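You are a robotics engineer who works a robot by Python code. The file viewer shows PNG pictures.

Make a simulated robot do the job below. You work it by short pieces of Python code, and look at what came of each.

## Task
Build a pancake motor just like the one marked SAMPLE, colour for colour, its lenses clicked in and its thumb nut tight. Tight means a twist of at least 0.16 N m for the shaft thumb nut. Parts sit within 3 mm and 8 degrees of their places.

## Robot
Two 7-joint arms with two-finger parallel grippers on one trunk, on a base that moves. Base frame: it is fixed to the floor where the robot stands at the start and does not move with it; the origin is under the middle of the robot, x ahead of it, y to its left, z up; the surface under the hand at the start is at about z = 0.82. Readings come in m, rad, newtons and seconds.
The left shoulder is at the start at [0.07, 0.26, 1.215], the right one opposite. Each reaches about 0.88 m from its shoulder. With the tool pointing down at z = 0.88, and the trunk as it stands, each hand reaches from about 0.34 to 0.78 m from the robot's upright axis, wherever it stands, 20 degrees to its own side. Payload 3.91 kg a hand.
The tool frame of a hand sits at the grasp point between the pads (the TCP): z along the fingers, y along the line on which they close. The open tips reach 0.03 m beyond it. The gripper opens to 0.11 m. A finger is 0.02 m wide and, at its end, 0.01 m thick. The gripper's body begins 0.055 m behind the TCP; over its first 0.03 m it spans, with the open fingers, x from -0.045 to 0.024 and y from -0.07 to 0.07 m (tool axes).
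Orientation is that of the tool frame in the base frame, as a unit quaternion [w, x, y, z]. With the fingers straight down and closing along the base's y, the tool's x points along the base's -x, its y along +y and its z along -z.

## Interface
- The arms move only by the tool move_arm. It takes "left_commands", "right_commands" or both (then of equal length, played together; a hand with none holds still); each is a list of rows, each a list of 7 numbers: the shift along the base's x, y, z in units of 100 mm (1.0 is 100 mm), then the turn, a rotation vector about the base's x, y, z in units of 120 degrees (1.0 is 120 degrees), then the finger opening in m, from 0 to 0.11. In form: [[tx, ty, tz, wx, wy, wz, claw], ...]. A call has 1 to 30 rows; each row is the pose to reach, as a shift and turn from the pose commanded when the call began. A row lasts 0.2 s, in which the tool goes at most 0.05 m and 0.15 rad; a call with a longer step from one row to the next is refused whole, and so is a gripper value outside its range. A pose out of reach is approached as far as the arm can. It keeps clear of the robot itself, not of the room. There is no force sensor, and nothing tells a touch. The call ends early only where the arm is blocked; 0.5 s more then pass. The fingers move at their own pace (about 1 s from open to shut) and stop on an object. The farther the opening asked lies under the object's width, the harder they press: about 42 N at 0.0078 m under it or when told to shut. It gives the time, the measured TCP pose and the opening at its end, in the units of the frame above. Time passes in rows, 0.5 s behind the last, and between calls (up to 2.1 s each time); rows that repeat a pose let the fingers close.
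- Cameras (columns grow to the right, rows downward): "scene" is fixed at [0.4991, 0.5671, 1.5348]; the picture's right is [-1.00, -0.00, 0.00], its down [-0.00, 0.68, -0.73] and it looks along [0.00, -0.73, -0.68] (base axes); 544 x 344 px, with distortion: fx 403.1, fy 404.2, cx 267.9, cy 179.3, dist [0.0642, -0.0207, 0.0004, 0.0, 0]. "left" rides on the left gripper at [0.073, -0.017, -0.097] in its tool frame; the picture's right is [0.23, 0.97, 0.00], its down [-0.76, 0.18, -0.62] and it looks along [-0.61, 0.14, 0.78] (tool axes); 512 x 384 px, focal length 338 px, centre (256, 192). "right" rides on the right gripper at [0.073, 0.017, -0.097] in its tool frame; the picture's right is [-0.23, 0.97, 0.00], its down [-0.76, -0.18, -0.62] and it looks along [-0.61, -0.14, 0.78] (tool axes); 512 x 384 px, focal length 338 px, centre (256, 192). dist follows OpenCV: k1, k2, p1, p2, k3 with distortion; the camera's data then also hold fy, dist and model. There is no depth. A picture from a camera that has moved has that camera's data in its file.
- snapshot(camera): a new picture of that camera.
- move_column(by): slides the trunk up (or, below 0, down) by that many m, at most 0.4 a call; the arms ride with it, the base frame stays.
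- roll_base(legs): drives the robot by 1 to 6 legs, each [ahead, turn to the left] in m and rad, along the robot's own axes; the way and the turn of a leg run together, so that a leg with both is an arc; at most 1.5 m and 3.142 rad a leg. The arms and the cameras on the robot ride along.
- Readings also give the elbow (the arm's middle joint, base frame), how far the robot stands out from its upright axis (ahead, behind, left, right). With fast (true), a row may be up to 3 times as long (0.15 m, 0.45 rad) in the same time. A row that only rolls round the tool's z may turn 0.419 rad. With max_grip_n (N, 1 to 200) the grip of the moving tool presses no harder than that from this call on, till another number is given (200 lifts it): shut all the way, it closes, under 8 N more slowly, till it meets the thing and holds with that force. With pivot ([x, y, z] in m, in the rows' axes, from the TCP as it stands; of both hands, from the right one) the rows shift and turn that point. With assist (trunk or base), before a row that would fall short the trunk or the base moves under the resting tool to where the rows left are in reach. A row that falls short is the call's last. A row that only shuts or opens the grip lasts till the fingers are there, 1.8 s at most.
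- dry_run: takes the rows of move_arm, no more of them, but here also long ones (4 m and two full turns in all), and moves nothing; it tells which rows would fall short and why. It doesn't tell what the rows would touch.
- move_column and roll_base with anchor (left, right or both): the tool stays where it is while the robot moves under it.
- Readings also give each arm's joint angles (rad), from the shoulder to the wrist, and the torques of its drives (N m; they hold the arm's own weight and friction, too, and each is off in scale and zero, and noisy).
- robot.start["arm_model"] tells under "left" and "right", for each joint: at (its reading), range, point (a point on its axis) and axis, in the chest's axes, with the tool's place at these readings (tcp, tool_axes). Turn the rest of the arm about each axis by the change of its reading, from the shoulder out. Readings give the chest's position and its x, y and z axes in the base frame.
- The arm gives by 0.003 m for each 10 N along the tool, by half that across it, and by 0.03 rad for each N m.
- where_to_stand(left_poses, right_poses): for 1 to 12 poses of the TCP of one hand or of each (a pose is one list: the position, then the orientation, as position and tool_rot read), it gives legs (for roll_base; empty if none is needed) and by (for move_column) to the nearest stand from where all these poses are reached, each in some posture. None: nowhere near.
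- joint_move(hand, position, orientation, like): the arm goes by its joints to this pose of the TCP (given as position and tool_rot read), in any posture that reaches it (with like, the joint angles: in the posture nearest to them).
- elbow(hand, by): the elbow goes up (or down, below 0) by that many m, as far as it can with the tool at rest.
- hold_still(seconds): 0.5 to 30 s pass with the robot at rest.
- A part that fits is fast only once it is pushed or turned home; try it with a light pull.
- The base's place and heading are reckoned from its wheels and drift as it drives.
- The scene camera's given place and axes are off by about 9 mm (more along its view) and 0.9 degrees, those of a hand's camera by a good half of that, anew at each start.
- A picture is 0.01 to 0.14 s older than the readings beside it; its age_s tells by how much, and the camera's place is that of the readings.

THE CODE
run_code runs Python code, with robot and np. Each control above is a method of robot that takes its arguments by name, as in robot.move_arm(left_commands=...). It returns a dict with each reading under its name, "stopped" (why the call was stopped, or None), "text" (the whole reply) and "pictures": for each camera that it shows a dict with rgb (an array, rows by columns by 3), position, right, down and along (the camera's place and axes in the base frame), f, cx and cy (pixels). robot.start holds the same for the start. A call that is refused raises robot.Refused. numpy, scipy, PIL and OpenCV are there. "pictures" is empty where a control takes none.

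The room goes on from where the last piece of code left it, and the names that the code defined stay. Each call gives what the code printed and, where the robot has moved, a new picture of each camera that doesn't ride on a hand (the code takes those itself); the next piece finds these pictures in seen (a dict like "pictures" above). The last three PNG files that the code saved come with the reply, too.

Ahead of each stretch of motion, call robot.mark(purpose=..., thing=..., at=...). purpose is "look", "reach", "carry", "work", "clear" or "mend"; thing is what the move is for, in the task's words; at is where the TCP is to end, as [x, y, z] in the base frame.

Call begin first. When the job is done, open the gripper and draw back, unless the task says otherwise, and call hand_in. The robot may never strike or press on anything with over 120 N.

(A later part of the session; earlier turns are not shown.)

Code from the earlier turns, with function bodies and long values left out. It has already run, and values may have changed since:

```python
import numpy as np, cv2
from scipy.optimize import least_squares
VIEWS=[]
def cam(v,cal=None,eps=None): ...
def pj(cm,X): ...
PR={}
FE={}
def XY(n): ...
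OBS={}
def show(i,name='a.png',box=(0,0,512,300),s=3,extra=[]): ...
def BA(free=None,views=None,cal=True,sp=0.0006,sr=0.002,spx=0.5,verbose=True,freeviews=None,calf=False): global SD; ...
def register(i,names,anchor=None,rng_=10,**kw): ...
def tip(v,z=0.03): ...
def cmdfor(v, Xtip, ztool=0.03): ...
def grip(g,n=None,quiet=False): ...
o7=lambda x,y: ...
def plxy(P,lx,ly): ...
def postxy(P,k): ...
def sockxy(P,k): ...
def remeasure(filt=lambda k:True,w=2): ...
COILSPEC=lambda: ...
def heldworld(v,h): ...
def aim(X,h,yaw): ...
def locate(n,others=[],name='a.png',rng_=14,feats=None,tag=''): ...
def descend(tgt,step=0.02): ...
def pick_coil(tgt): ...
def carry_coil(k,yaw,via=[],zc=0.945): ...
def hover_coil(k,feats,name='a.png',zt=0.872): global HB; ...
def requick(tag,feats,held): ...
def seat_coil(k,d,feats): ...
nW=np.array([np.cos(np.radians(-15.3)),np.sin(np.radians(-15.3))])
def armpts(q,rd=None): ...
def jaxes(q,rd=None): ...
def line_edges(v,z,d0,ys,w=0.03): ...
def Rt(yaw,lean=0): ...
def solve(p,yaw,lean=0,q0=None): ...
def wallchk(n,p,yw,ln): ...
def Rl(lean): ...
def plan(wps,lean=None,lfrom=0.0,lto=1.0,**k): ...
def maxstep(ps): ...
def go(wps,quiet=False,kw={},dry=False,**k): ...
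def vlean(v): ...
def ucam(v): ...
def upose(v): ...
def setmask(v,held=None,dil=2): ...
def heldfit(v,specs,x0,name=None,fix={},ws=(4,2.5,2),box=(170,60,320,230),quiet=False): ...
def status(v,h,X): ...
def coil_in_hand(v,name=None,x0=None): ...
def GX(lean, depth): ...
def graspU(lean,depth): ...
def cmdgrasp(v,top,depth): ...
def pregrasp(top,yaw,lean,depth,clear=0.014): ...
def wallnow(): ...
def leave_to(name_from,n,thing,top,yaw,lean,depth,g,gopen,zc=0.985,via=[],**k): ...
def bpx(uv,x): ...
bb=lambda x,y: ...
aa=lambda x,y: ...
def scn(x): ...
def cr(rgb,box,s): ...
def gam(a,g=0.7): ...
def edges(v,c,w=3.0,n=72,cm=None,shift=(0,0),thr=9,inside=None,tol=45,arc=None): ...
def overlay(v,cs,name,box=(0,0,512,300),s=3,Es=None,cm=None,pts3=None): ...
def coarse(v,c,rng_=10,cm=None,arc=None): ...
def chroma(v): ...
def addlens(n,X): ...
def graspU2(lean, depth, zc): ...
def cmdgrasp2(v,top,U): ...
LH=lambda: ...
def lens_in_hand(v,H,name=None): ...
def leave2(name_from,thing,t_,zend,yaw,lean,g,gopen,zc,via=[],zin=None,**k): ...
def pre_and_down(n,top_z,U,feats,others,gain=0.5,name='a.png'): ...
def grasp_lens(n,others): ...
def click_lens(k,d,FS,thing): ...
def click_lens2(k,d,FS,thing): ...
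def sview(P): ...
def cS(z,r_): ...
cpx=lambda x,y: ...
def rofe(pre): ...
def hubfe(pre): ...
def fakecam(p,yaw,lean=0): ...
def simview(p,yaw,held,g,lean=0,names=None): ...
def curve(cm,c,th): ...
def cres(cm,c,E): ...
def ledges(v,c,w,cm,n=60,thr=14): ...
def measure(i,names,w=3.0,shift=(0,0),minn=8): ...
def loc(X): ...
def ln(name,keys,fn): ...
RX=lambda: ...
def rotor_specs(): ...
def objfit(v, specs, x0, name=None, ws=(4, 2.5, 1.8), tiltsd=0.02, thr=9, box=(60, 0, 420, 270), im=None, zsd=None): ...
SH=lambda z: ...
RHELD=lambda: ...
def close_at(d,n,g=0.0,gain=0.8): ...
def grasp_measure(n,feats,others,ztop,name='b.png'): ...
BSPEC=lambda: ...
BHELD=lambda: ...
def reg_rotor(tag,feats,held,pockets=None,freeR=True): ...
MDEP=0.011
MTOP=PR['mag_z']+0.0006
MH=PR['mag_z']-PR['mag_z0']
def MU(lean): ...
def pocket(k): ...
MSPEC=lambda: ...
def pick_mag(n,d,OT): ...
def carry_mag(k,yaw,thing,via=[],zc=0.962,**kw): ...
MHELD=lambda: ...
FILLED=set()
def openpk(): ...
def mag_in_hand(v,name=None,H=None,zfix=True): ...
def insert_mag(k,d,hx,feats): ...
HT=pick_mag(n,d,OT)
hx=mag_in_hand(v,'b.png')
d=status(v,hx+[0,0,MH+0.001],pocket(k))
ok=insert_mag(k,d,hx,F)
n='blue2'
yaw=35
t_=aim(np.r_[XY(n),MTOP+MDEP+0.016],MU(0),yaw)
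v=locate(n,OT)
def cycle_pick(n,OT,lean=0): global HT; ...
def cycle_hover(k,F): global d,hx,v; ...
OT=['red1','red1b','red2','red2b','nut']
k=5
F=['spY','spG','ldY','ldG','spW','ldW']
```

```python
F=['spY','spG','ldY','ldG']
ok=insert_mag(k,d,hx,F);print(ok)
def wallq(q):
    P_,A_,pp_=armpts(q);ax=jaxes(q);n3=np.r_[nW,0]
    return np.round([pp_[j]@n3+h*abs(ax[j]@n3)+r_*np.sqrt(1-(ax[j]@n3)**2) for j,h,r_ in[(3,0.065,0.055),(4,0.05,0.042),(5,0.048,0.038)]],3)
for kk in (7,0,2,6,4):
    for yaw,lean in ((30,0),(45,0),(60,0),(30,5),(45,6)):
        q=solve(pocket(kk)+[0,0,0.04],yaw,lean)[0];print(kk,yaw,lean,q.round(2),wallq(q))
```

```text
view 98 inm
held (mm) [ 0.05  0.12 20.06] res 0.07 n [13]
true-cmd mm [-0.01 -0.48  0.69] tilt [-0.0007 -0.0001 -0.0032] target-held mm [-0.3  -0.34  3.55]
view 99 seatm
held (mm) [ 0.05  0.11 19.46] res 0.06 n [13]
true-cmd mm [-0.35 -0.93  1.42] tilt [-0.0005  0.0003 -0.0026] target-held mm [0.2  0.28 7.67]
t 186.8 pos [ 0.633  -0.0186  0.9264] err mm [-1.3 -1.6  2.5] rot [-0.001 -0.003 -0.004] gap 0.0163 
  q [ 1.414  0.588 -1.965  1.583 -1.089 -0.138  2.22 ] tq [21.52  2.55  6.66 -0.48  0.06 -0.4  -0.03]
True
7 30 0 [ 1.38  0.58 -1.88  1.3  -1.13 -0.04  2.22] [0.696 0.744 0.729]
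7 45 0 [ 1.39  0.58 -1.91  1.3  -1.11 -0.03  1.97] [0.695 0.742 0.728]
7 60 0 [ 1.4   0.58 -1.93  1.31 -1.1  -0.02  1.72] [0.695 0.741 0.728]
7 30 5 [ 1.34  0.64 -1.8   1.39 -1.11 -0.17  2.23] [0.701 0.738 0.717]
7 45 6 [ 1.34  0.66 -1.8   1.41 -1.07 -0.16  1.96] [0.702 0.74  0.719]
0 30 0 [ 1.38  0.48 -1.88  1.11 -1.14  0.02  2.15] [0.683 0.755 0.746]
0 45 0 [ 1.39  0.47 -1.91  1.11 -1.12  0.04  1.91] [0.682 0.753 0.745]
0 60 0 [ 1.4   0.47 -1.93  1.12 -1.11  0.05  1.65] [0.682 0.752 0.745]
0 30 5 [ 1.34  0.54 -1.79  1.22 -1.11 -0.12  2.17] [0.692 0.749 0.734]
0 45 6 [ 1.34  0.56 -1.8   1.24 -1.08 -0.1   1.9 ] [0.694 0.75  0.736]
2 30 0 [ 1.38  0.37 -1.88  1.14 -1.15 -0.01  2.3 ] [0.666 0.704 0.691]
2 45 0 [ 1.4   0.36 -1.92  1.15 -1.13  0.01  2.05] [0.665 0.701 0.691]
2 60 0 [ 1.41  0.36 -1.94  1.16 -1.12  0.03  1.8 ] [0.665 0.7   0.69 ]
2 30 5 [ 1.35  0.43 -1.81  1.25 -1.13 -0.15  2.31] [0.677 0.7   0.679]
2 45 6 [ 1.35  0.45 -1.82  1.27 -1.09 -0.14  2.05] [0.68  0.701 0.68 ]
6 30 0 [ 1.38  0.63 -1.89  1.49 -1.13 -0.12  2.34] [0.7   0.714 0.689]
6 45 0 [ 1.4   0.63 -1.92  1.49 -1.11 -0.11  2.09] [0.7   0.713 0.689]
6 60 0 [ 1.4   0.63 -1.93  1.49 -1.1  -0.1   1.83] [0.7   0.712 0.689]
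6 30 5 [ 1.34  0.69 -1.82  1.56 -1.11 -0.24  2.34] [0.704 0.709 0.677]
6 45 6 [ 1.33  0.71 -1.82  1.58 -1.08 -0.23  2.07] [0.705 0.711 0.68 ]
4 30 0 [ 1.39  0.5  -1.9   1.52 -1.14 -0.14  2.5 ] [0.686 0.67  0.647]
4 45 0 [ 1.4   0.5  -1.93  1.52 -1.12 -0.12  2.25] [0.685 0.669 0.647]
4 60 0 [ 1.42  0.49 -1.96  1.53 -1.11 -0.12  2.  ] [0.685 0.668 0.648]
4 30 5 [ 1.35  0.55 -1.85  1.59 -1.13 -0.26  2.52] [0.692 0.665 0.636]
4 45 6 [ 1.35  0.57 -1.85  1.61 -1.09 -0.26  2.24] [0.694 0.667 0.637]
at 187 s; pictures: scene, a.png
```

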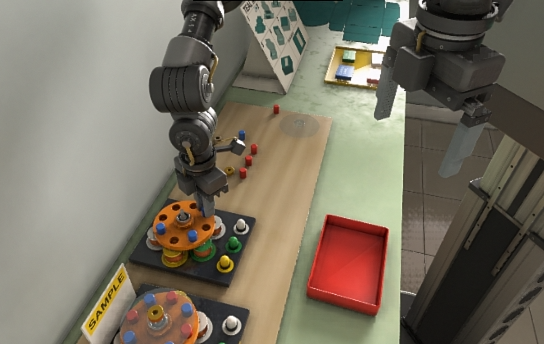

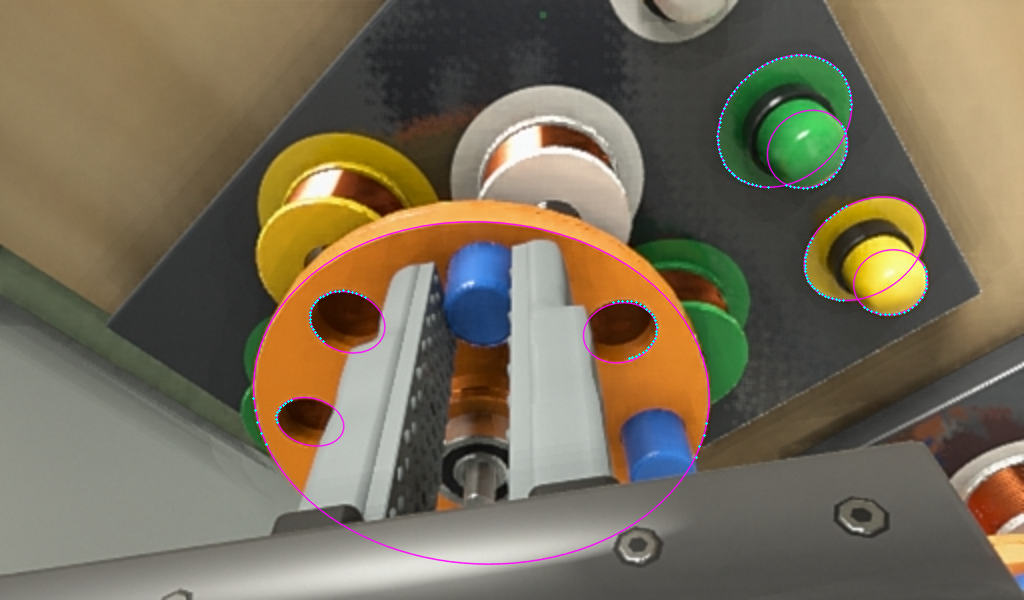

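```python
def magtop(i,k,z0=0.905,ctr=None,name=None):
    v_=VIEWS[i];cm=cam(v_);c=(pocket(k) if ctr is None else ctr);x=np.r_[c[:2],z0]
    out=[]
    top=pj(cm,np.array([np.r_[c[:2],z0],np.r_[c[:2],z0-0.01]]));a=np.degrees(np.arctan2(*(top[0]-top[1])[::-1]))
    for w in (4,2.5,1.5):
        E=edges(v_,np.r_[x,PR['mag_r']],w=w,cm=cm,tol=60,arc=(a,80),n=90)
        if len(E)<8: return None
        s=least_squares(lambda z:cres(cm,np.r_[x[:2],z[0],PR['mag_r']],E),[x[2]],loss='cauchy',f_scale=0.5,x_scale=0.001);x[2]=s.x[0]
    return round(x[2],4),len(E),round(float(np.median(np.abs(s.fun))),2)
for i,kk in ((90,1),(91,1),(92,1),(97,3),(98,3)): print(i,kk,magtop(i,kk))
assert ok
n='blue1';yaw=30
t_=aim(np.r_[XY(n),MTOP+MDEP+0.016],MU(0),yaw);print(t_)
leave2('blue magnet','blue magnet',t_,0.876,yaw,0,0.032,0.025,0.965,zin=0.935)
OT=['red3','red3b','red2','red2b']
v=locate(n,OT)
```

```text
90 1 (np.float64(0.9066), 42, 0.18)
91 1 (np.float64(0.9059), 37, 0.61)
92 1 (np.float64(0.906), 42, 0.24)
97 3 (np.float64(0.9061), 27, 0.29)
98 3 None
[ 0.5745 -0.3531  0.9031]
t 191.3 pos [ 0.5748 -0.3507  0.9014] err mm [ 0.3  2.4 -1.7] rot [0.    0.    0.002] gap 0.0326 
  q [ 1.241  1.377 -2.004  1.785 -0.836 -0.208  1.833] tq [10.07  6.6   5.86  0.   -0.01 -0.36  0.01]
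wall ext [0.657 0.727 0.705]
view 100 preblue1
shift px [-1.  0.] moved mm [0.01 0.03] eps [-0.6  0.7  0.3 -0.8  0.1 -0.6] n [26, 22]
at 191 s; pictures: scene, a.png
```

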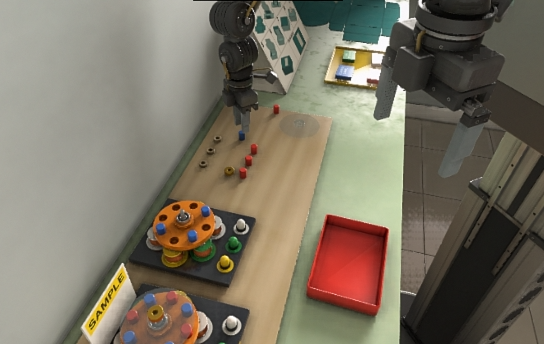

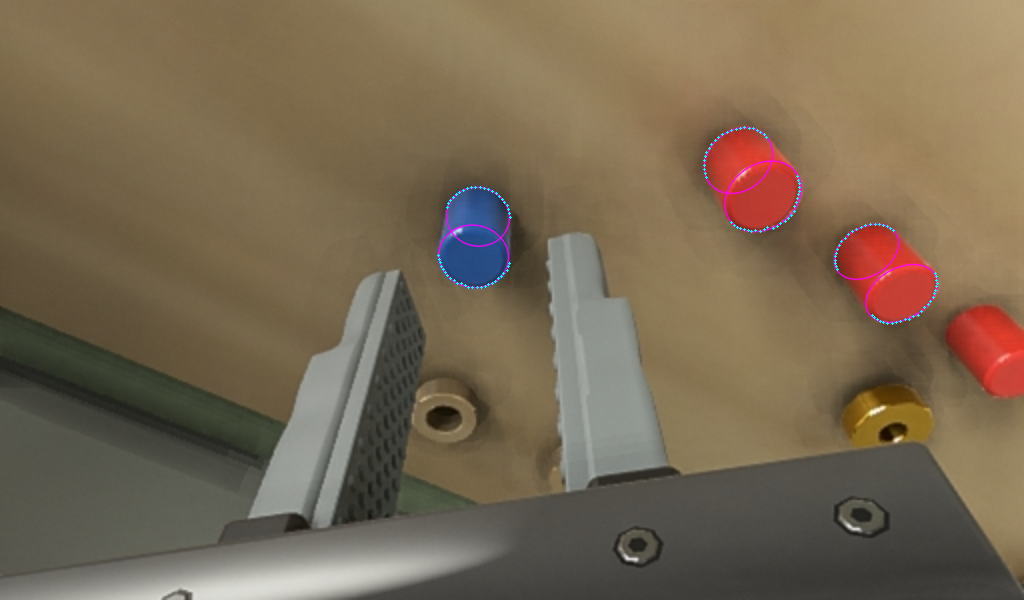

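```python
PDEP=0.0087
cycle_pick(n,OT)
k=7
carry_mag(k,45,'blue magnet',via=[np.array([0.60,-0.28,0.945])])
F=['padYf','cYf','cGn','padGn','Lback','spW','ldW']
cycle_hover(k,F)
```

```text
view 101 preblue1
shift [-2.  0.] eps [-0.6  0.7  0.3 -1.   0.3 -0.7] good True
view 102 downblue1
true-cmd mm [-0.19  3.43 -0.49] tilt [-0.0037  0.0029  0.0006] target-held mm [-0.19 -1.8   0.22]
t 193.4 pos [ 0.5759 -0.3546  0.8766] err mm [1.1 1.4 0.2] rot [0.001 0.004 0.002] gap 0.0165 
  q [ 1.243  1.328 -2.105  1.721 -0.735 -0.187  1.819] tq [10.84  7.13  5.62 -0.64 -0.02 -0.42  0.03]
view 103 graspblue1
top in hand [ 0.22  0.03 20.18] moved [-0.1  0.3] eps [-0.5  0.4 -0.2 -1.9  0.4 -1. ]
t 196.7 pos [ 0.7007 -0.0344  0.9407] err mm [-0.   1.6  1. ] rot [-0.003  0.001  0.   ] gap 0.0165 
  q [ 1.442  0.581 -1.963  1.344 -1.098 -0.007  2.011] tq [24.1   2.64  7.09 -1.62 -0.01 -0.3  -0.01]
wall ext [0.696 0.738 0.726]
view 104 hovm7
{'cYf': (18, 0.63), 'cGn': (25, 0.33), 'padGn': (12, 0.63), 'Lback': (21, 0.13), 'rph2': (47, 0.11), 'rph4': (61, 0.2), 'rph6': (61, 0.17), 'rph7': (16, 0.09), 'rptop': (28, 0.16)}
rotor off-centre mm [-0.23 -0.7 ] z 0.8893 angle 0.86 eps [ 0.2 -0.  -1.6 -1.3 -0.2 -0.1]
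held (mm) [ 0.3   0.16 20.14] res 0.08 n [12, 30]
true-cmd mm [-0.75  0.87  0.33] tilt [-0.0044 -0.0022  0.0009] target-held mm [ 1.39 -0.77 -6.76]
at 197 s; pictures: scene, b.png, a.png
```

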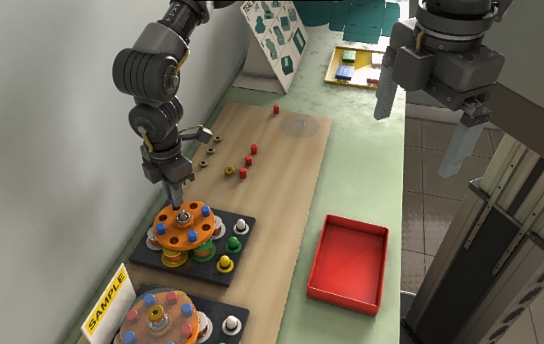

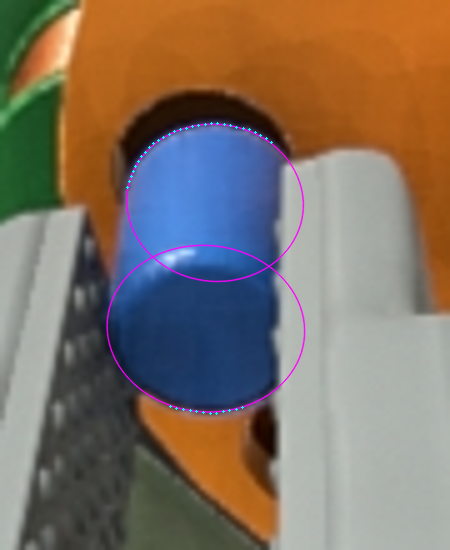

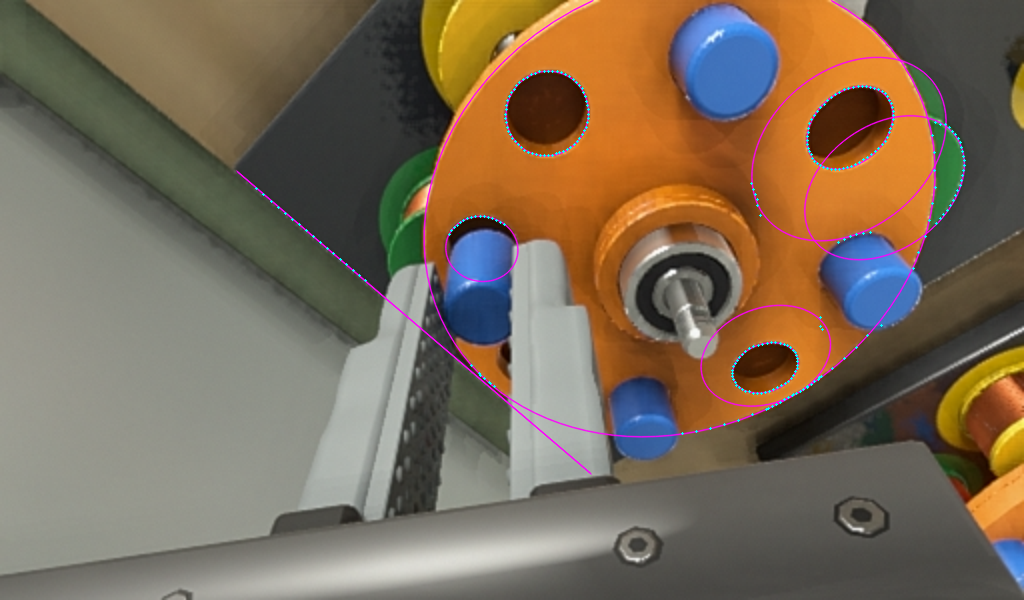

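```python
F=['Lback','padG']
ok=insert_mag(k,d,hx,F);print(ok)
assert ok
n='red1';yaw=25
t_=aim(np.r_[XY(n),MTOP+MDEP+0.016],MU(0),yaw);print(t_)
leave2('blue magnet','red magnet',t_,0.876,yaw,0,0.030,0.025,0.972,zin=0.945)
OT=['red3','red3b','red2','red2b','nut']
v=locate(n,OT,name='b.png')
```

```text
view 105 inm
held (mm) [ 0.3   0.16 20.01] res 0.01 n [12]
true-cmd mm [-0.84  0.88 -0.3 ] tilt [-0.0035 -0.0032 -0.0031] target-held mm [ 0.25 -0.17  5.  ]
view 106 seatm
held (mm) [ 0.3   0.16 20.01] res 0.01 n [12]
true-cmd mm [-0.41  0.7   0.21] tilt [-0.0053 -0.0027 -0.0034] target-held mm [-0.28  0.17  8.19]
t 198.8 pos [ 0.7022 -0.0361  0.9246] err mm [ 0.2  0.6 -0.1] rot [-0.004  0.     0.   ] gap 0.0165 
  q [ 1.412  0.571 -1.967  1.302 -1.073 -0.009  1.986] tq [22.64  1.84  6.76 -1.71  0.11 -0.35  0.02]
True
[ 0.5642 -0.1957  0.9031]
t 202.1 pos [ 0.5625 -0.1964  0.9028] err mm [-1.7 -0.7 -0.3] rot [ 0.    -0.002  0.001] gap 0.03 
  q [ 1.307  1.051 -2.012  1.939 -0.97  -0.354  2.388] tq [14.85  3.96  6.63  0.88  0.03 -0.29  0.01]
wall ext [0.7   0.683 0.635]
view 107 prered1
shift px [0. 0.] moved mm [-0.01 -0.01] eps [-0.6 -0.4  0.3  0.   0.2 -1.5] n [25, 20]
at 202 s; pictures: scene, a.png, b.png
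```

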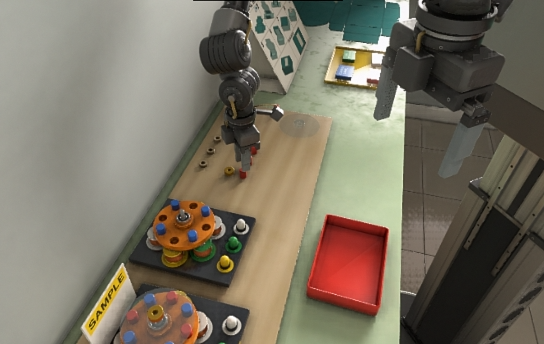

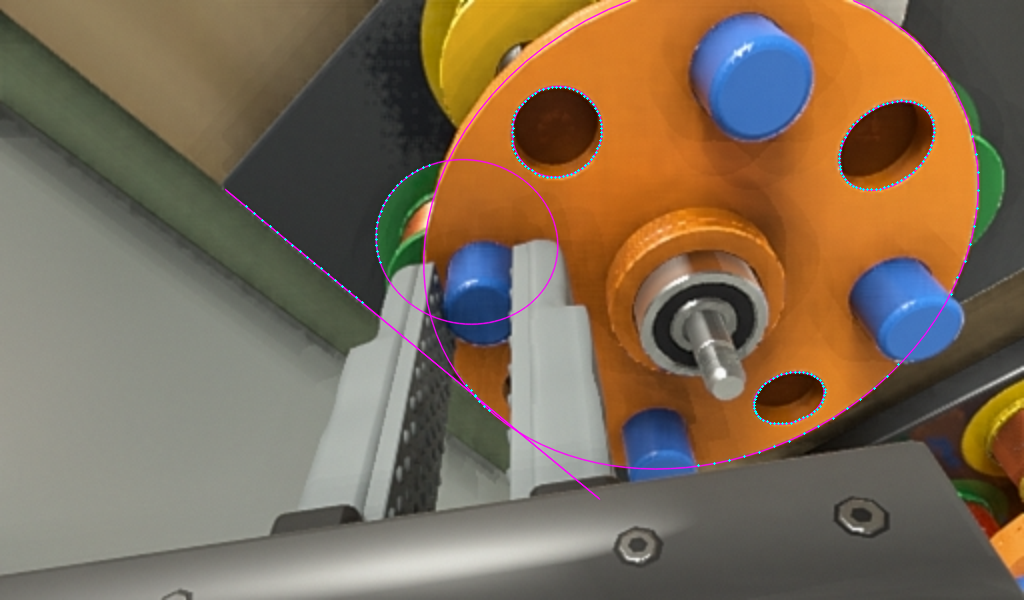

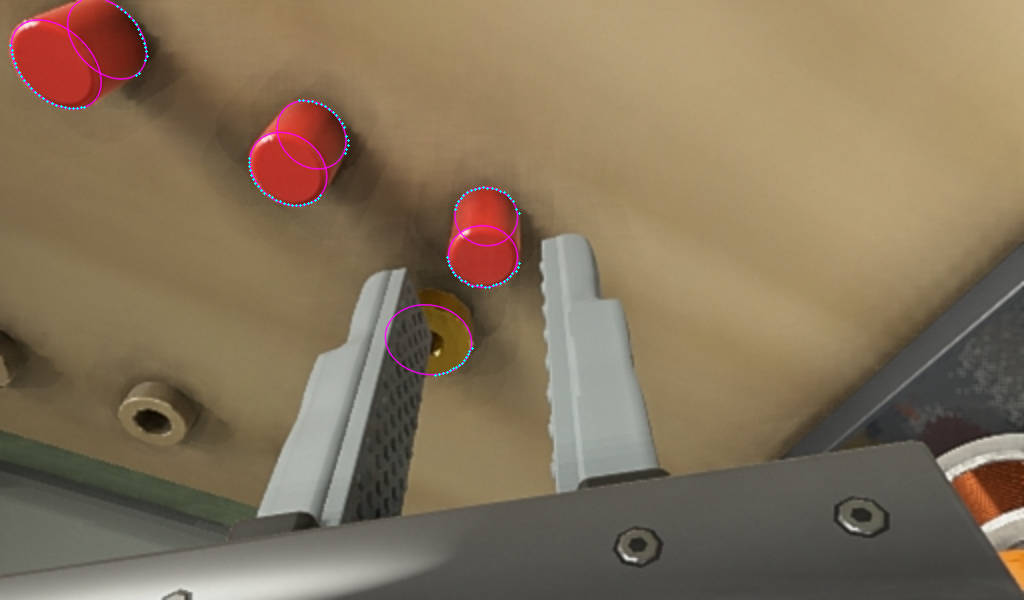

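```python
OT=['red3','red3b','red2','red2b']
cycle_pick(n,OT)
k=0
carry_mag(k,45,'red magnet',via=[np.array([0.60,-0.152,0.955])],zc=0.966)
F=['padG','Lback']
cycle_hover(k,F)
```

```text
view 108 prered1
shift [0. 0.] eps [-0.6 -0.5  0.3 -0.1  0.4 -1.7] good True
view 109 downred1
true-cmd mm [-0.38  0.78  0.36] tilt [ 0.     -0.0034 -0.0002] target-held mm [-0.17 -0.46 -0.1 ]
t 204.3 pos [ 0.5664 -0.1963  0.876 ] err mm [ 1.7 -0.3  0.1] rot [0.002 0.    0.001] gap 0.0168 
  q [ 1.241  1.025 -2.012  1.868 -0.906 -0.361  2.335] tq [14.97  5.16  6.    0.38  0.14 -0.25  0.03]
view 110 graspred1
top in hand [ 0.09 -0.12 19.75] moved [ 0.6 -0. ] eps [ 0.1 -0.4 -0.7  0.7 -0.  -1.2]
t 206.9 pos [ 0.7223 -0.0064  0.9392] err mm [-1.8  0.4  0.3] rot [-0.004 -0.002 -0.001] gap 0.0168 
  q [ 1.435  0.473 -1.969  1.152 -1.101  0.065  1.95 ] tq [25.49  2.4   6.57 -2.   -0.01 -0.4   0.07]
wall ext [0.681 0.749 0.742]
view 111 hovm0
{'padG': (17, 0.06), 'Lback': (30, 0.19), 'rph0': (18, 0.08), 'rph2': (54, 0.16), 'rptop': (25, 0.11)}
rotor off-centre mm [-0.   -0.44] z 0.8895 angle 1.14 eps [-0.2 -0.1  0.3  0.1 -0.2 -1.3]
held (mm) [ 0.42 -0.01 19.7 ] res 0.1 n [12, 30]
true-cmd mm [-0.53  1.12  0.29] tilt [-0.0022 -0.0027 -0.0031] target-held mm [ 0.8  -0.16 -6.1 ]
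at 207 s; pictures: scene, b.png, a.png
```

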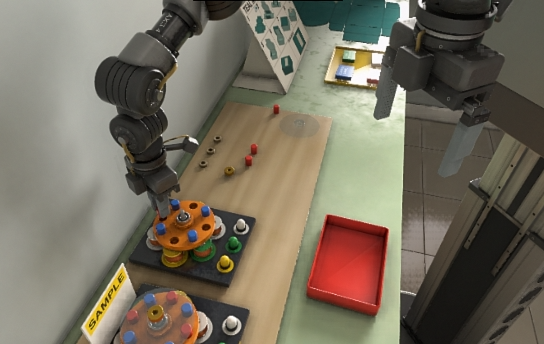

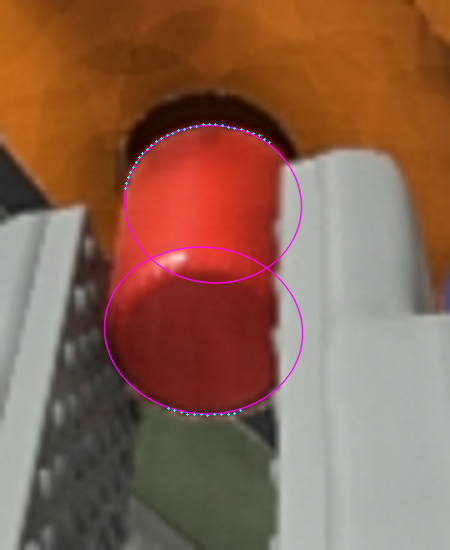

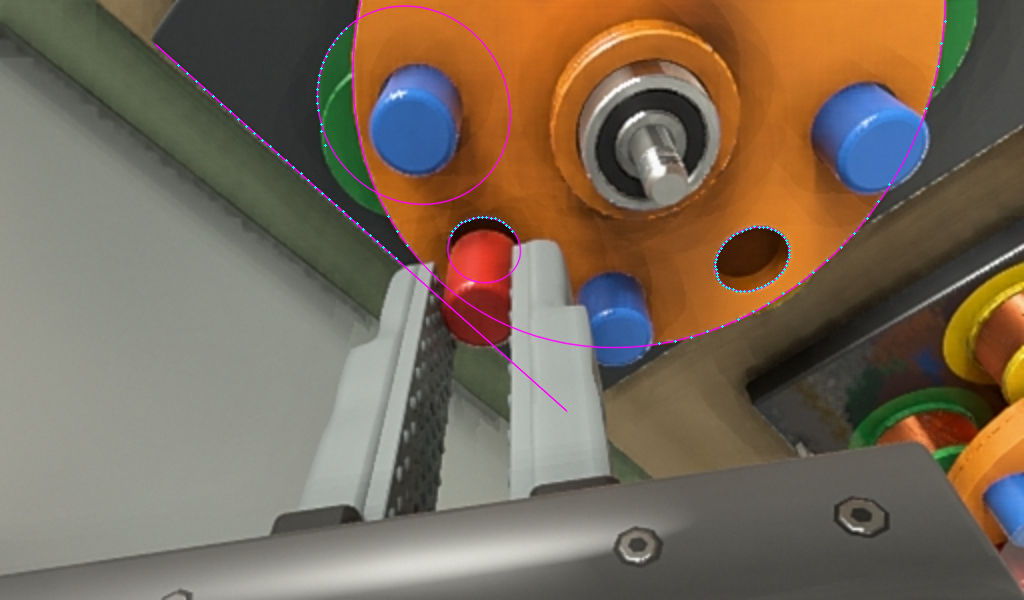

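```python
ok=insert_mag(k,d,hx,F);print(ok)
assert ok
n='red2';yaw=25
t_=aim(np.r_[XY(n),MTOP+MDEP+0.016],MU(0),yaw);print(t_)
leave2('red magnet','red magnet',t_,0.876,yaw,0,0.030,0.024,0.972,zin=0.945)
OT=['red3','red3b','nut']
v=locate(n,OT,name='b.png')
```

```text
view 112 inm
held (mm) [ 0.42  0.03 19.32] res 0.05 n [12]
true-cmd mm [-0.21  1.05 -0.97] tilt [-0.003  -0.0035 -0.0042] target-held mm [-0.22  0.06  5.39]
view 113 seatm
held (mm) [ 0.42  0.01 19.33] res 0.02 n [12]
true-cmd mm [-0.35  0.67 -0.46] tilt [-0.0016 -0.0024 -0.0033] target-held mm [0.07 0.36 8.2 ]
t 209.1 pos [ 0.7234 -0.0059  0.9249] err mm [-1.3  1.  -0.1] rot [-0.002 -0.001 -0.003] gap 0.0168 
  q [ 1.405  0.461 -1.972  1.114 -1.08   0.065  1.93 ] tq [25.34  1.67  6.25 -1.96  0.05 -0.31  0.04]
True
[ 0.5515 -0.244   0.9031]
t 212.8 pos [ 0.5528 -0.2455  0.9031] err mm [ 1.3 -1.5 -0. ] rot [ 0.001 -0.004  0.001] gap 0.0297 
  q [ 1.264  1.185 -2.     1.958 -0.929 -0.36   2.255] tq [12.76  5.    6.27  0.78  0.04 -0.37  0.  ]
wall ext [0.686 0.687 0.644]
view 114 prered2
shift px [ 0. -1.] moved mm [-0.01  0.04] eps [ 0.1  0.1  0.7 -0.1  0.4 -0.6] n [25, 22]
at 213 s; pictures: scene, a.png, b.png
```

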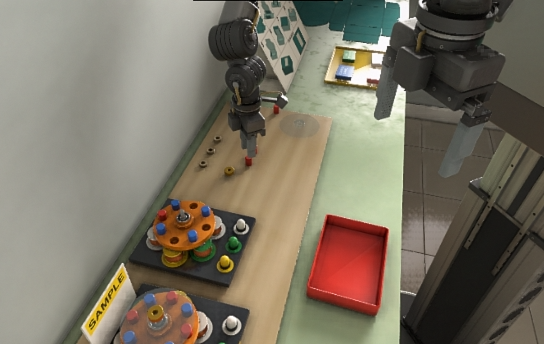

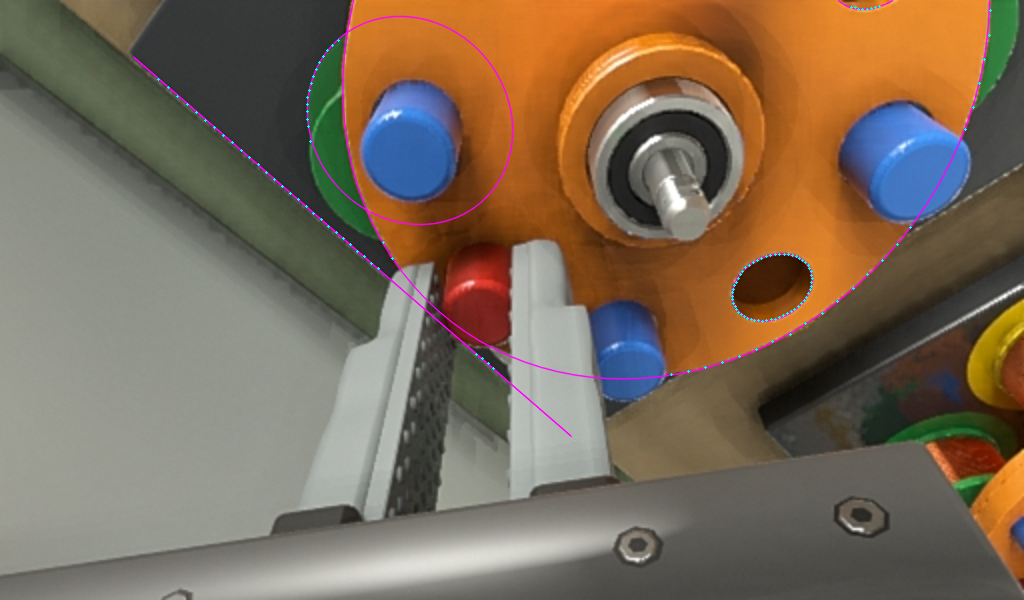

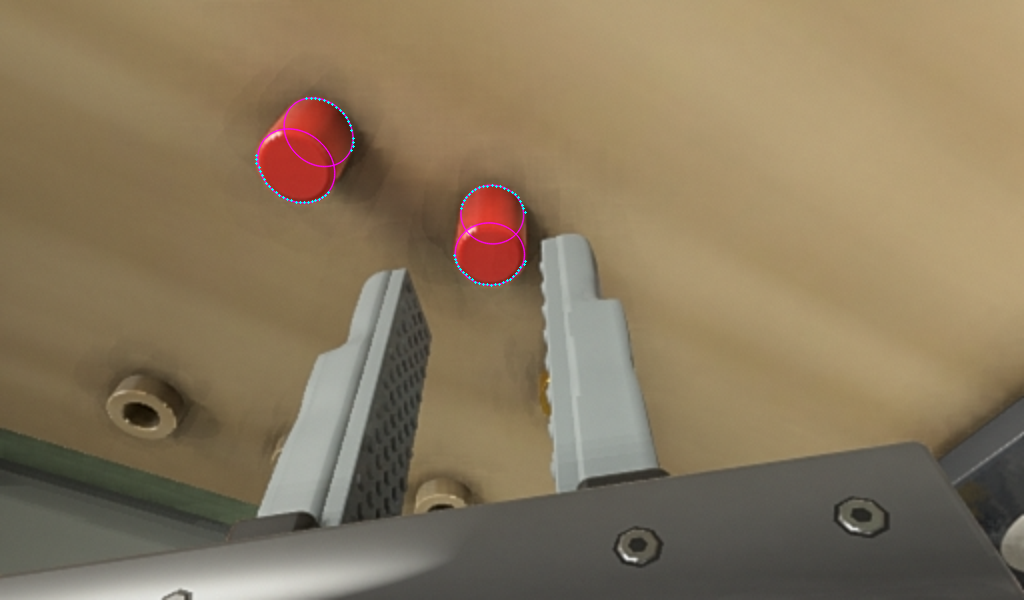

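```python
OT=['red3','red3b']
cycle_pick(n,OT)
k=2
carry_mag(k,45,'red magnet',via=[np.array([0.594,-0.152,0.972])],zc=0.985)
F=['Lback','spY','ldY','cGn']
cycle_hover(k,F)
```

```text
view 115 prered2
shift [ 0. -1.] eps [ 0.1  0.1  0.7 -0.1  0.4 -0.6] good True
view 116 downred2
true-cmd mm [-1.17  0.05  1.45] tilt [0.0004 0.0009 0.0012] target-held mm [ 1.3  -0.51 -1.19]
t 214.8 pos [ 0.551  -0.2433  0.8775] err mm [-1.5  0.6  1.6] rot [ 0.    -0.002  0.001] gap 0.0163 
  q [ 1.196  1.148 -2.004  1.895 -0.857 -0.374  2.218] tq [13.65  5.98  5.89  1.12  0.05 -0.37  0.05]
view 117 graspred2
top in hand [-1.06 -0.21 20.82] moved [-0.2  1.1] eps [-0.3 -0.1  0.6 -0.3  0.4 -0.1]
t 218.5 pos [0.6902 0.0546 0.9427] err mm [1.1 2.1 2.5] rot [-0.002  0.004  0.005] gap 0.0163 
  q [ 1.426  0.365 -1.943  1.18  -1.131  0.031  2.073] tq [25.63  1.96  7.04 -1.53 -0.06 -0.23  0.02]
wall ext [0.67  0.701 0.691]
view 118 hovm2
{'Lback': (16, 0.33), 'cGn': (13, 0.22), 'rph2': (26, 0.16), 'rptop': (16, 0.29)}
rotor off-centre mm [-0.42 -0.23] z 0.8894 angle 1.13 eps [-0.6  0.6 -0.3  0.7 -0.4  0.4]
held (mm) [-0.89  0.04 20.78] res 0.07 n [13, 28]
true-cmd mm [0.04 2.39 1.81] tilt [ 0.0006 -0.0001  0.0012] target-held mm [-0.45 -1.98 -7.94]
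at 218 s; pictures: scene, b.png, a.png
```

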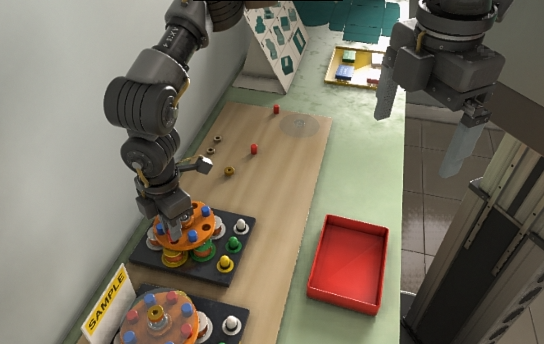

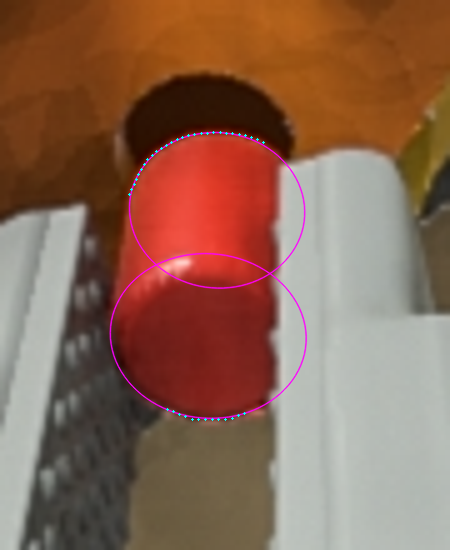

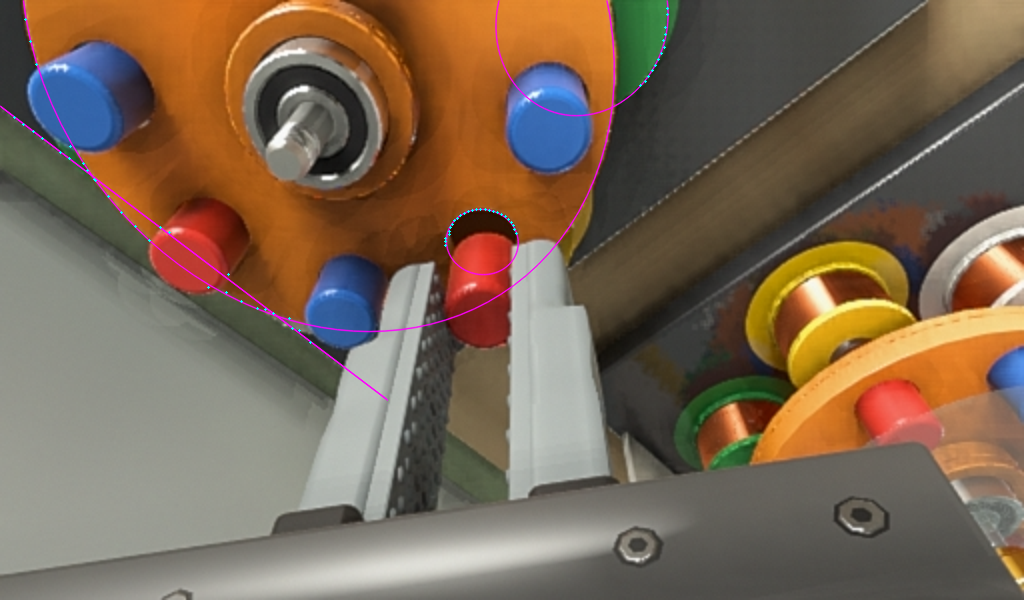

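```python
print(FE['rph2']['keys'],FE['rphub']['keys'],FE['rphub']['side'],FE['rptop']['side'],FE['red1']['side'])
PR['rpm.z']=0.906
for kk in range(8):
    f0=FE[f'rph{kk}']
    FE[f'rpm{kk}']=dict(keys=list(f0['keys'])+['rpm.z','mag_r'],fn=(lambda P,f=f0['fn']:np.r_[f(P)[:2],P['rpm.z'],P['mag_r']]),side=('top',85),tol=60)
def RM(): return [f'rpm{kk}' for kk in sorted(FILLED)]
i=v['i']
OBS.pop((i,'Lback'),None);OBS.pop((i,'rptop'),None)
F=['cGn','SpadY','SpadG','SpadWn','shaft']
for w in (3,2,1.5):
    measure(i,F+RM()+['rph2','rphub'],w=w); r_=BA(free=['rp.a','rp.x','rp.y'],views=[i],cal=False,sp=0.001,verbose=False)
print({k_[1]:(len(x),round(float(np.median(np.abs(x))),2)) for k_,x in r_.items()})
print(((np.array([PR['rp.x']-PR['pl.x'],PR['rp.y']-PR['pl.y']]))*1000).round(2),np.degrees(PR['rp.a']-PR['pl.a']),(v['eps']*1000).round(1))
d=status(v,hx+[0,0,MH+0.001],pocket(k));show(i,'a.png',s=2)
```

```text
['rp.x', 'rp.y', 'rp.a', 'ro.R', 'rp.z', 'ro.hr'] ['rp.x', 'rp.y', 'rp.z', 'ro.hubz', 'ro.hubr'] ('top', 100) ('top', 85) ('top', 85)
{'cGn': (15, 0.48), 'rph2': (25, 0.23), 'SpadY': (38, 0.1), 'SpadG': (33, 0.07), 'shaft': (15, 0.19), 'rpm0': (27, 0.33), 'rpm1': (11, 0.4), 'rpm3': (31, 0.16), 'rpm7': (22, 0.24), 'rphub': (46, 0.57)}
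[-0.49  0.07] 0.7134662793268842 [-0.4  1.  -0.5 -2.1  0.1  2. ]
true-cmd mm [0.27 2.83 1.54] tilt [-0.0021  0.0005  0.0028] target-held mm [-0.39 -2.1  -7.66]
at 218 s; pictures: a.png
```

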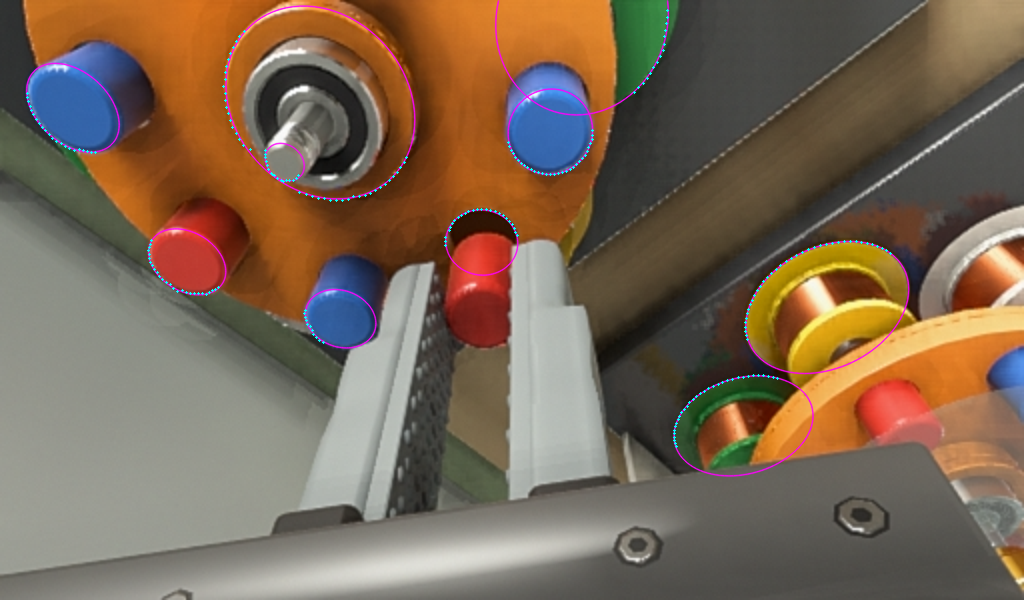

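```python
ok=insert_mag(k,d,hx,['cGn','SpadY','SpadG','shaft']+RM());print(ok)
assert ok
n='red3';yaw=25
t_=aim(np.r_[XY(n),MTOP+MDEP+0.016],MU(0),yaw);print(t_)
leave2('red magnet','red magnet',t_,0.876,yaw,0,0.032,0.024,0.978,via=[np.array([0.645,-0.05,0.978])],zin=0.945)
OT=[]
v=locate(n,OT,name='b.png')
```

```text
view 119 inm
held (mm) [-0.89  0.04 20.4 ] res 0.0 n [13]
true-cmd mm [-0.23  1.85  0.74] tilt [-0.0009  0.0004  0.0031] target-held mm [0.44 0.62 4.91]
view 120 seatm
held (mm) [-0.89  0.04 19.58] res 0.0 n [13]
true-cmd mm [-0.36  1.34  1.58] tilt [-0.0002 -0.0006  0.0024] target-held mm [0.3  0.79 7.04]
t 221.0 pos [0.6897 0.0526 0.9256] err mm [0.7 1.6 1.4] rot [0.004 0.002 0.003] gap 0.0168 
  q [ 1.396  0.365 -1.946  1.159 -1.105  0.019  2.058] tq [22.58  2.64  5.58 -1.34 -0.76 -0.24  0.1 ]
True
[ 0.5389 -0.292   0.9031]
t 225.9 pos [ 0.5375 -0.2916  0.9043] err mm [-1.4  0.4  1.2] rot [ 0.    -0.002  0.005] gap 0.0315 
  q [ 1.26   1.309 -2.04   1.979 -0.867 -0.356  2.131] tq [10.36  6.72  5.85  0.65  0.12 -0.23 -0.03]
wall ext [0.668 0.684 0.645]
view 121 prered3
shift px [-2.  1.] moved mm [ 0.02 -0.05] eps [-1.1  0.8 -0.2  0.4  0.4  0. ] n [25, 17]
at 226 s; pictures: scene, a.png, b.png
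```

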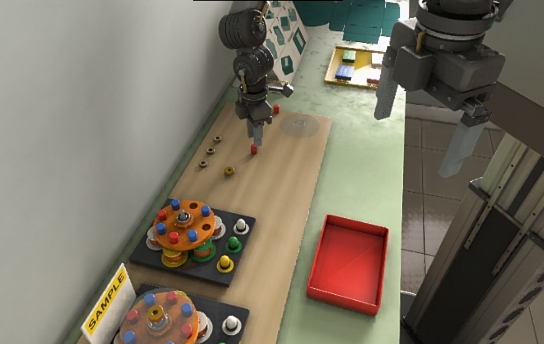

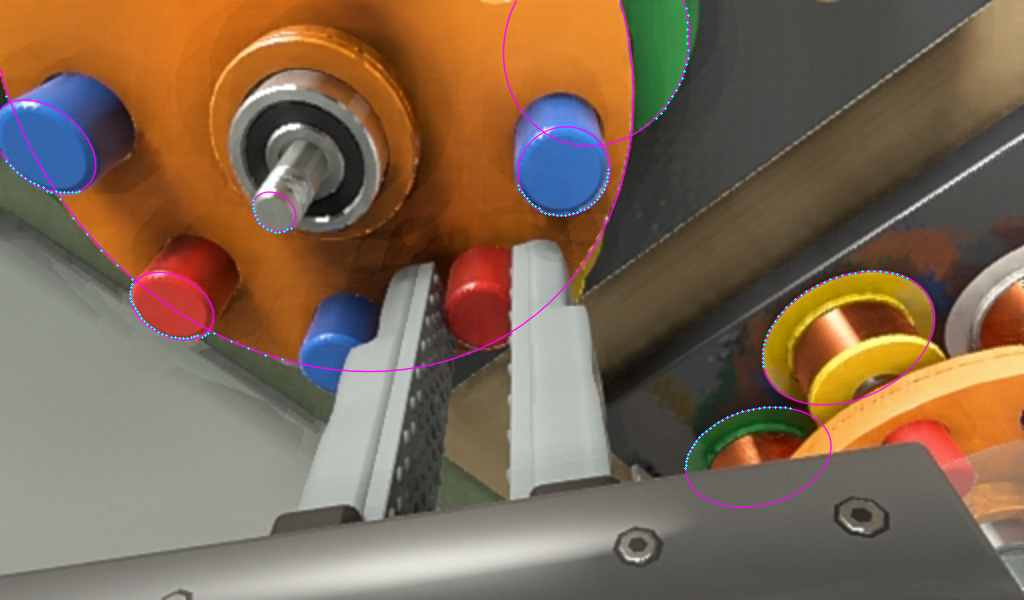

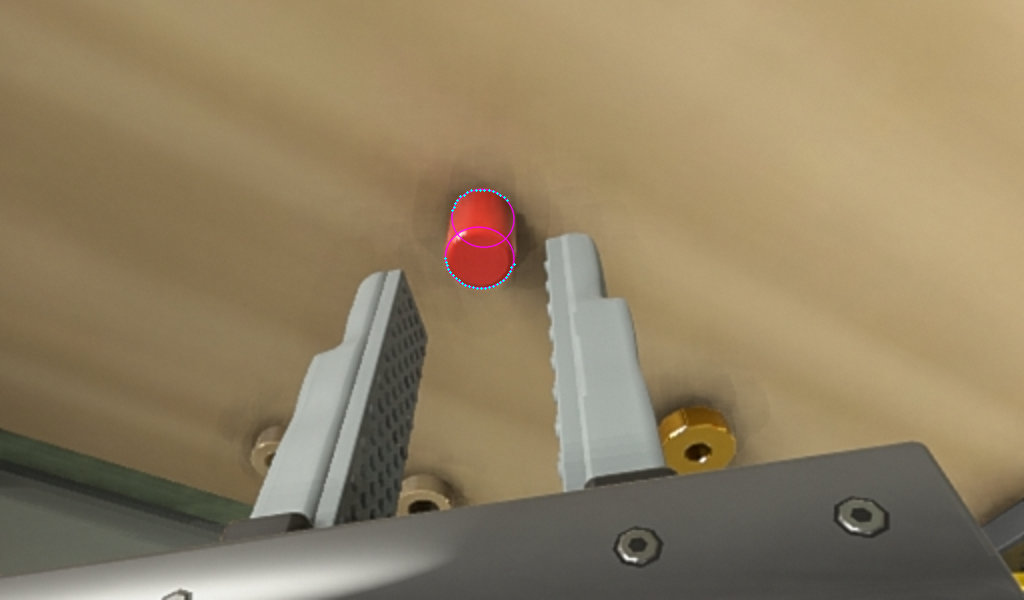

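```python
cycle_pick(n,OT)
k=4
carry_mag(k,45,'red magnet',via=[np.array([0.565,-0.20,0.955])],zc=0.966)
F=['spY','spG','ldY','ldG','shaft']+RM()
cycle_hover(k,F)
for kk in sorted(FILLED): print(kk,magtop(v['i'],kk))
```

```text
view 122 prered3
shift [-2.  2.] eps [-1.1  0.8 -0.2  0.4  0.4  0. ] good True
view 123 downred3
true-cmd mm [-2.08  0.74  0.58] tilt [ 0.0003 -0.0006  0.002 ] target-held mm [ 1.05 -0.12  0.31]
t 228.1 pos [ 0.5402 -0.2931  0.8763] err mm [-0.5 -0.3  1.1] rot [ 0.004 -0.001 -0.003] gap 0.0162 
  q [ 1.187  1.265 -2.046  1.899 -0.778 -0.353  2.096] tq [11.23  7.11  5.37  1.15  0.01 -0.48  0.04]
view 124 graspred3
Traceback (most recent call last):
  File "code118", line 7, in pick_mag
    H=grasp_measure(n,[n,n+'b'],OT,PR['mag_z']); H[1]=0.0002
  File "code113", line 7, in grasp_measure
    v=requick('grasp'+n,others,None);i=v['i']
  File "code47", line 6, in requick
    BA(free=[],views=[i],cal=False,sp=0.001,verbose=False); measure(i,feats,w=w)
    ~~^^^^^^^^^^^^^^^^^^^^^^^^^^^^^^^^^^^^^^^^^^^^^^^^^^^^
  File "code24", line 43, in BA
    J=approx_derivative(f,x,method='2-point',abs_step=1e-7,sparsity=(Sp,gr)); H=(J.T@J).toarray()
ValueError: zero-size array to reduction operation maximum which has no identity
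at 228 s; pictures: scene, b.png, a.png
```

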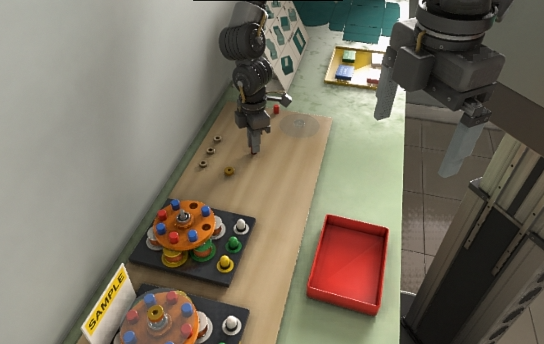

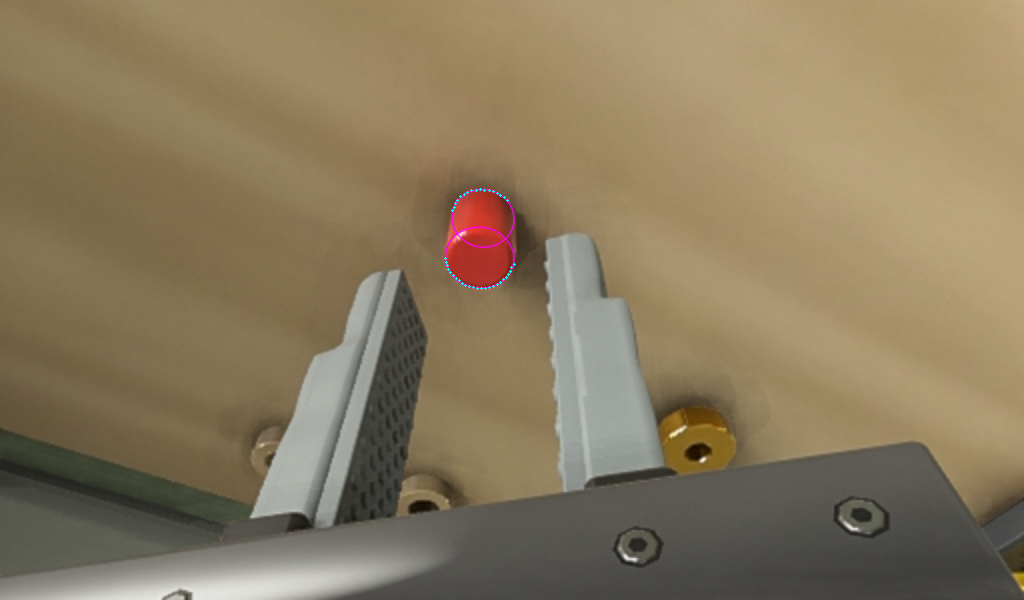

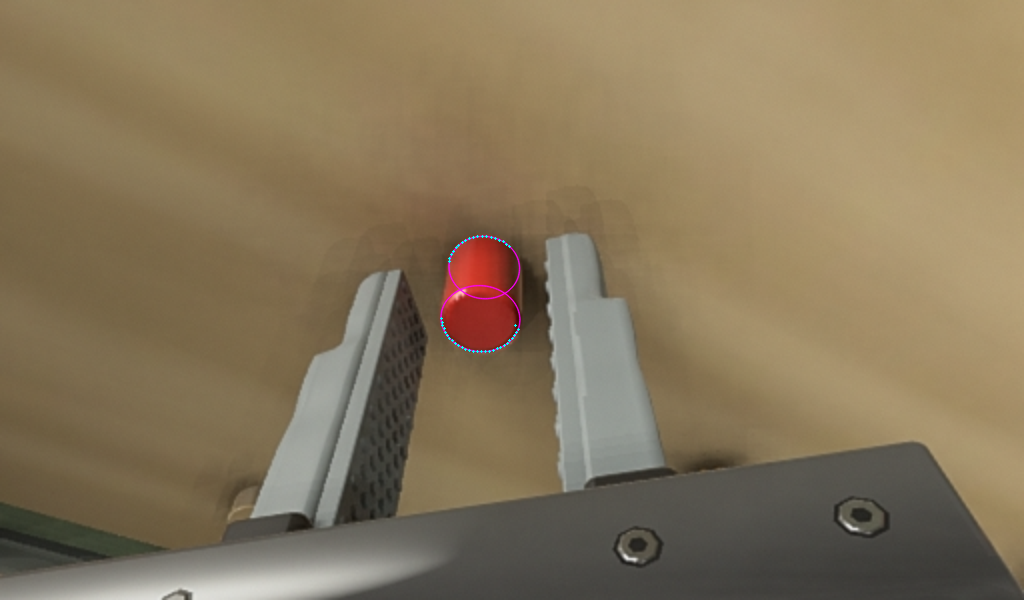

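```python
def grasp_measure1(n,ztop,feats=None):
    feats=feats or [n,n+'b']
    v=requick('grasp'+n,feats,None)
    P_,A_=upose(v);H=A_.T@(np.r_[XY(n),ztop]-P_);print('top in hand',(H*1000).round(2),'eps',(v['eps']*1000).round(1))
    for f_ in feats: OBS.pop((v['i'],f_),None)
    return H
HT=grasp_measure1(n,PR['mag_z']);HT[1]=0.0002
assert abs(HT[0])<0.002 and 0.017<HT[2]<0.022
k=4
carry_mag(k,45,'red magnet',via=[np.array([0.565,-0.20,0.955])],zc=0.966)
F=['spY','spG','ldY','ldG','shaft']+RM()
cycle_hover(k,F)
for kk in sorted(FILLED): print(kk,magtop(v['i'],kk))
```

```text
view 125 graspred3
top in hand [ 0.63  0.   19.44] eps [-1.3  1.4 -0.6  0.2  0.2 -0. ]
t 231.6 pos [0.6309 0.0187 0.9375] err mm [ 0.6 -1.3 -1.2] rot [-0.    -0.004  0.   ] gap 0.0162 
  q [ 1.415  0.503 -1.932  1.539 -1.129 -0.127  2.262] tq [24.04  2.32  7.39 -0.51 -0.1  -0.25  0.02]
wall ext [0.687 0.67  0.649]
view 126 hovm4
{'spY': (35, 0.07), 'spG': (28, 0.08), 'ldY': (21, 0.24), 'ldG': (21, 0.46), 'rpm0': (22, 0.28), 'rpm2': (11, 0.45), 'rpm5': (23, 0.33), 'rpm7': (23, 0.21), 'rph4': (22, 0.25), 'rph6': (55, 0.13), 'rptop': (17, 0.26)}
rotor off-centre mm [-0.9  -0.41] z 0.89 angle 1.31 eps [-1.2  0.1 -1.1 -1.5 -0.2  1. ]
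held (mm) [ 0.91  0.3  19.43] res 0.06 n [11, 30]
true-cmd mm [ 0.39 -0.07 -0.45] tilt [-0.002  -0.0071  0.0014] target-held mm [-0.98 -0.69 -5.02]
0 (np.float64(0.906), 43, 0.25)
1 None
2 (np.float64(0.9061), 23, 0.52)
3 None
5 (np.float64(0.9058), 38, 0.13)
7 (np.float64(0.906), 43, 0.26)
at 232 s; pictures: scene, b.png, a.png
```

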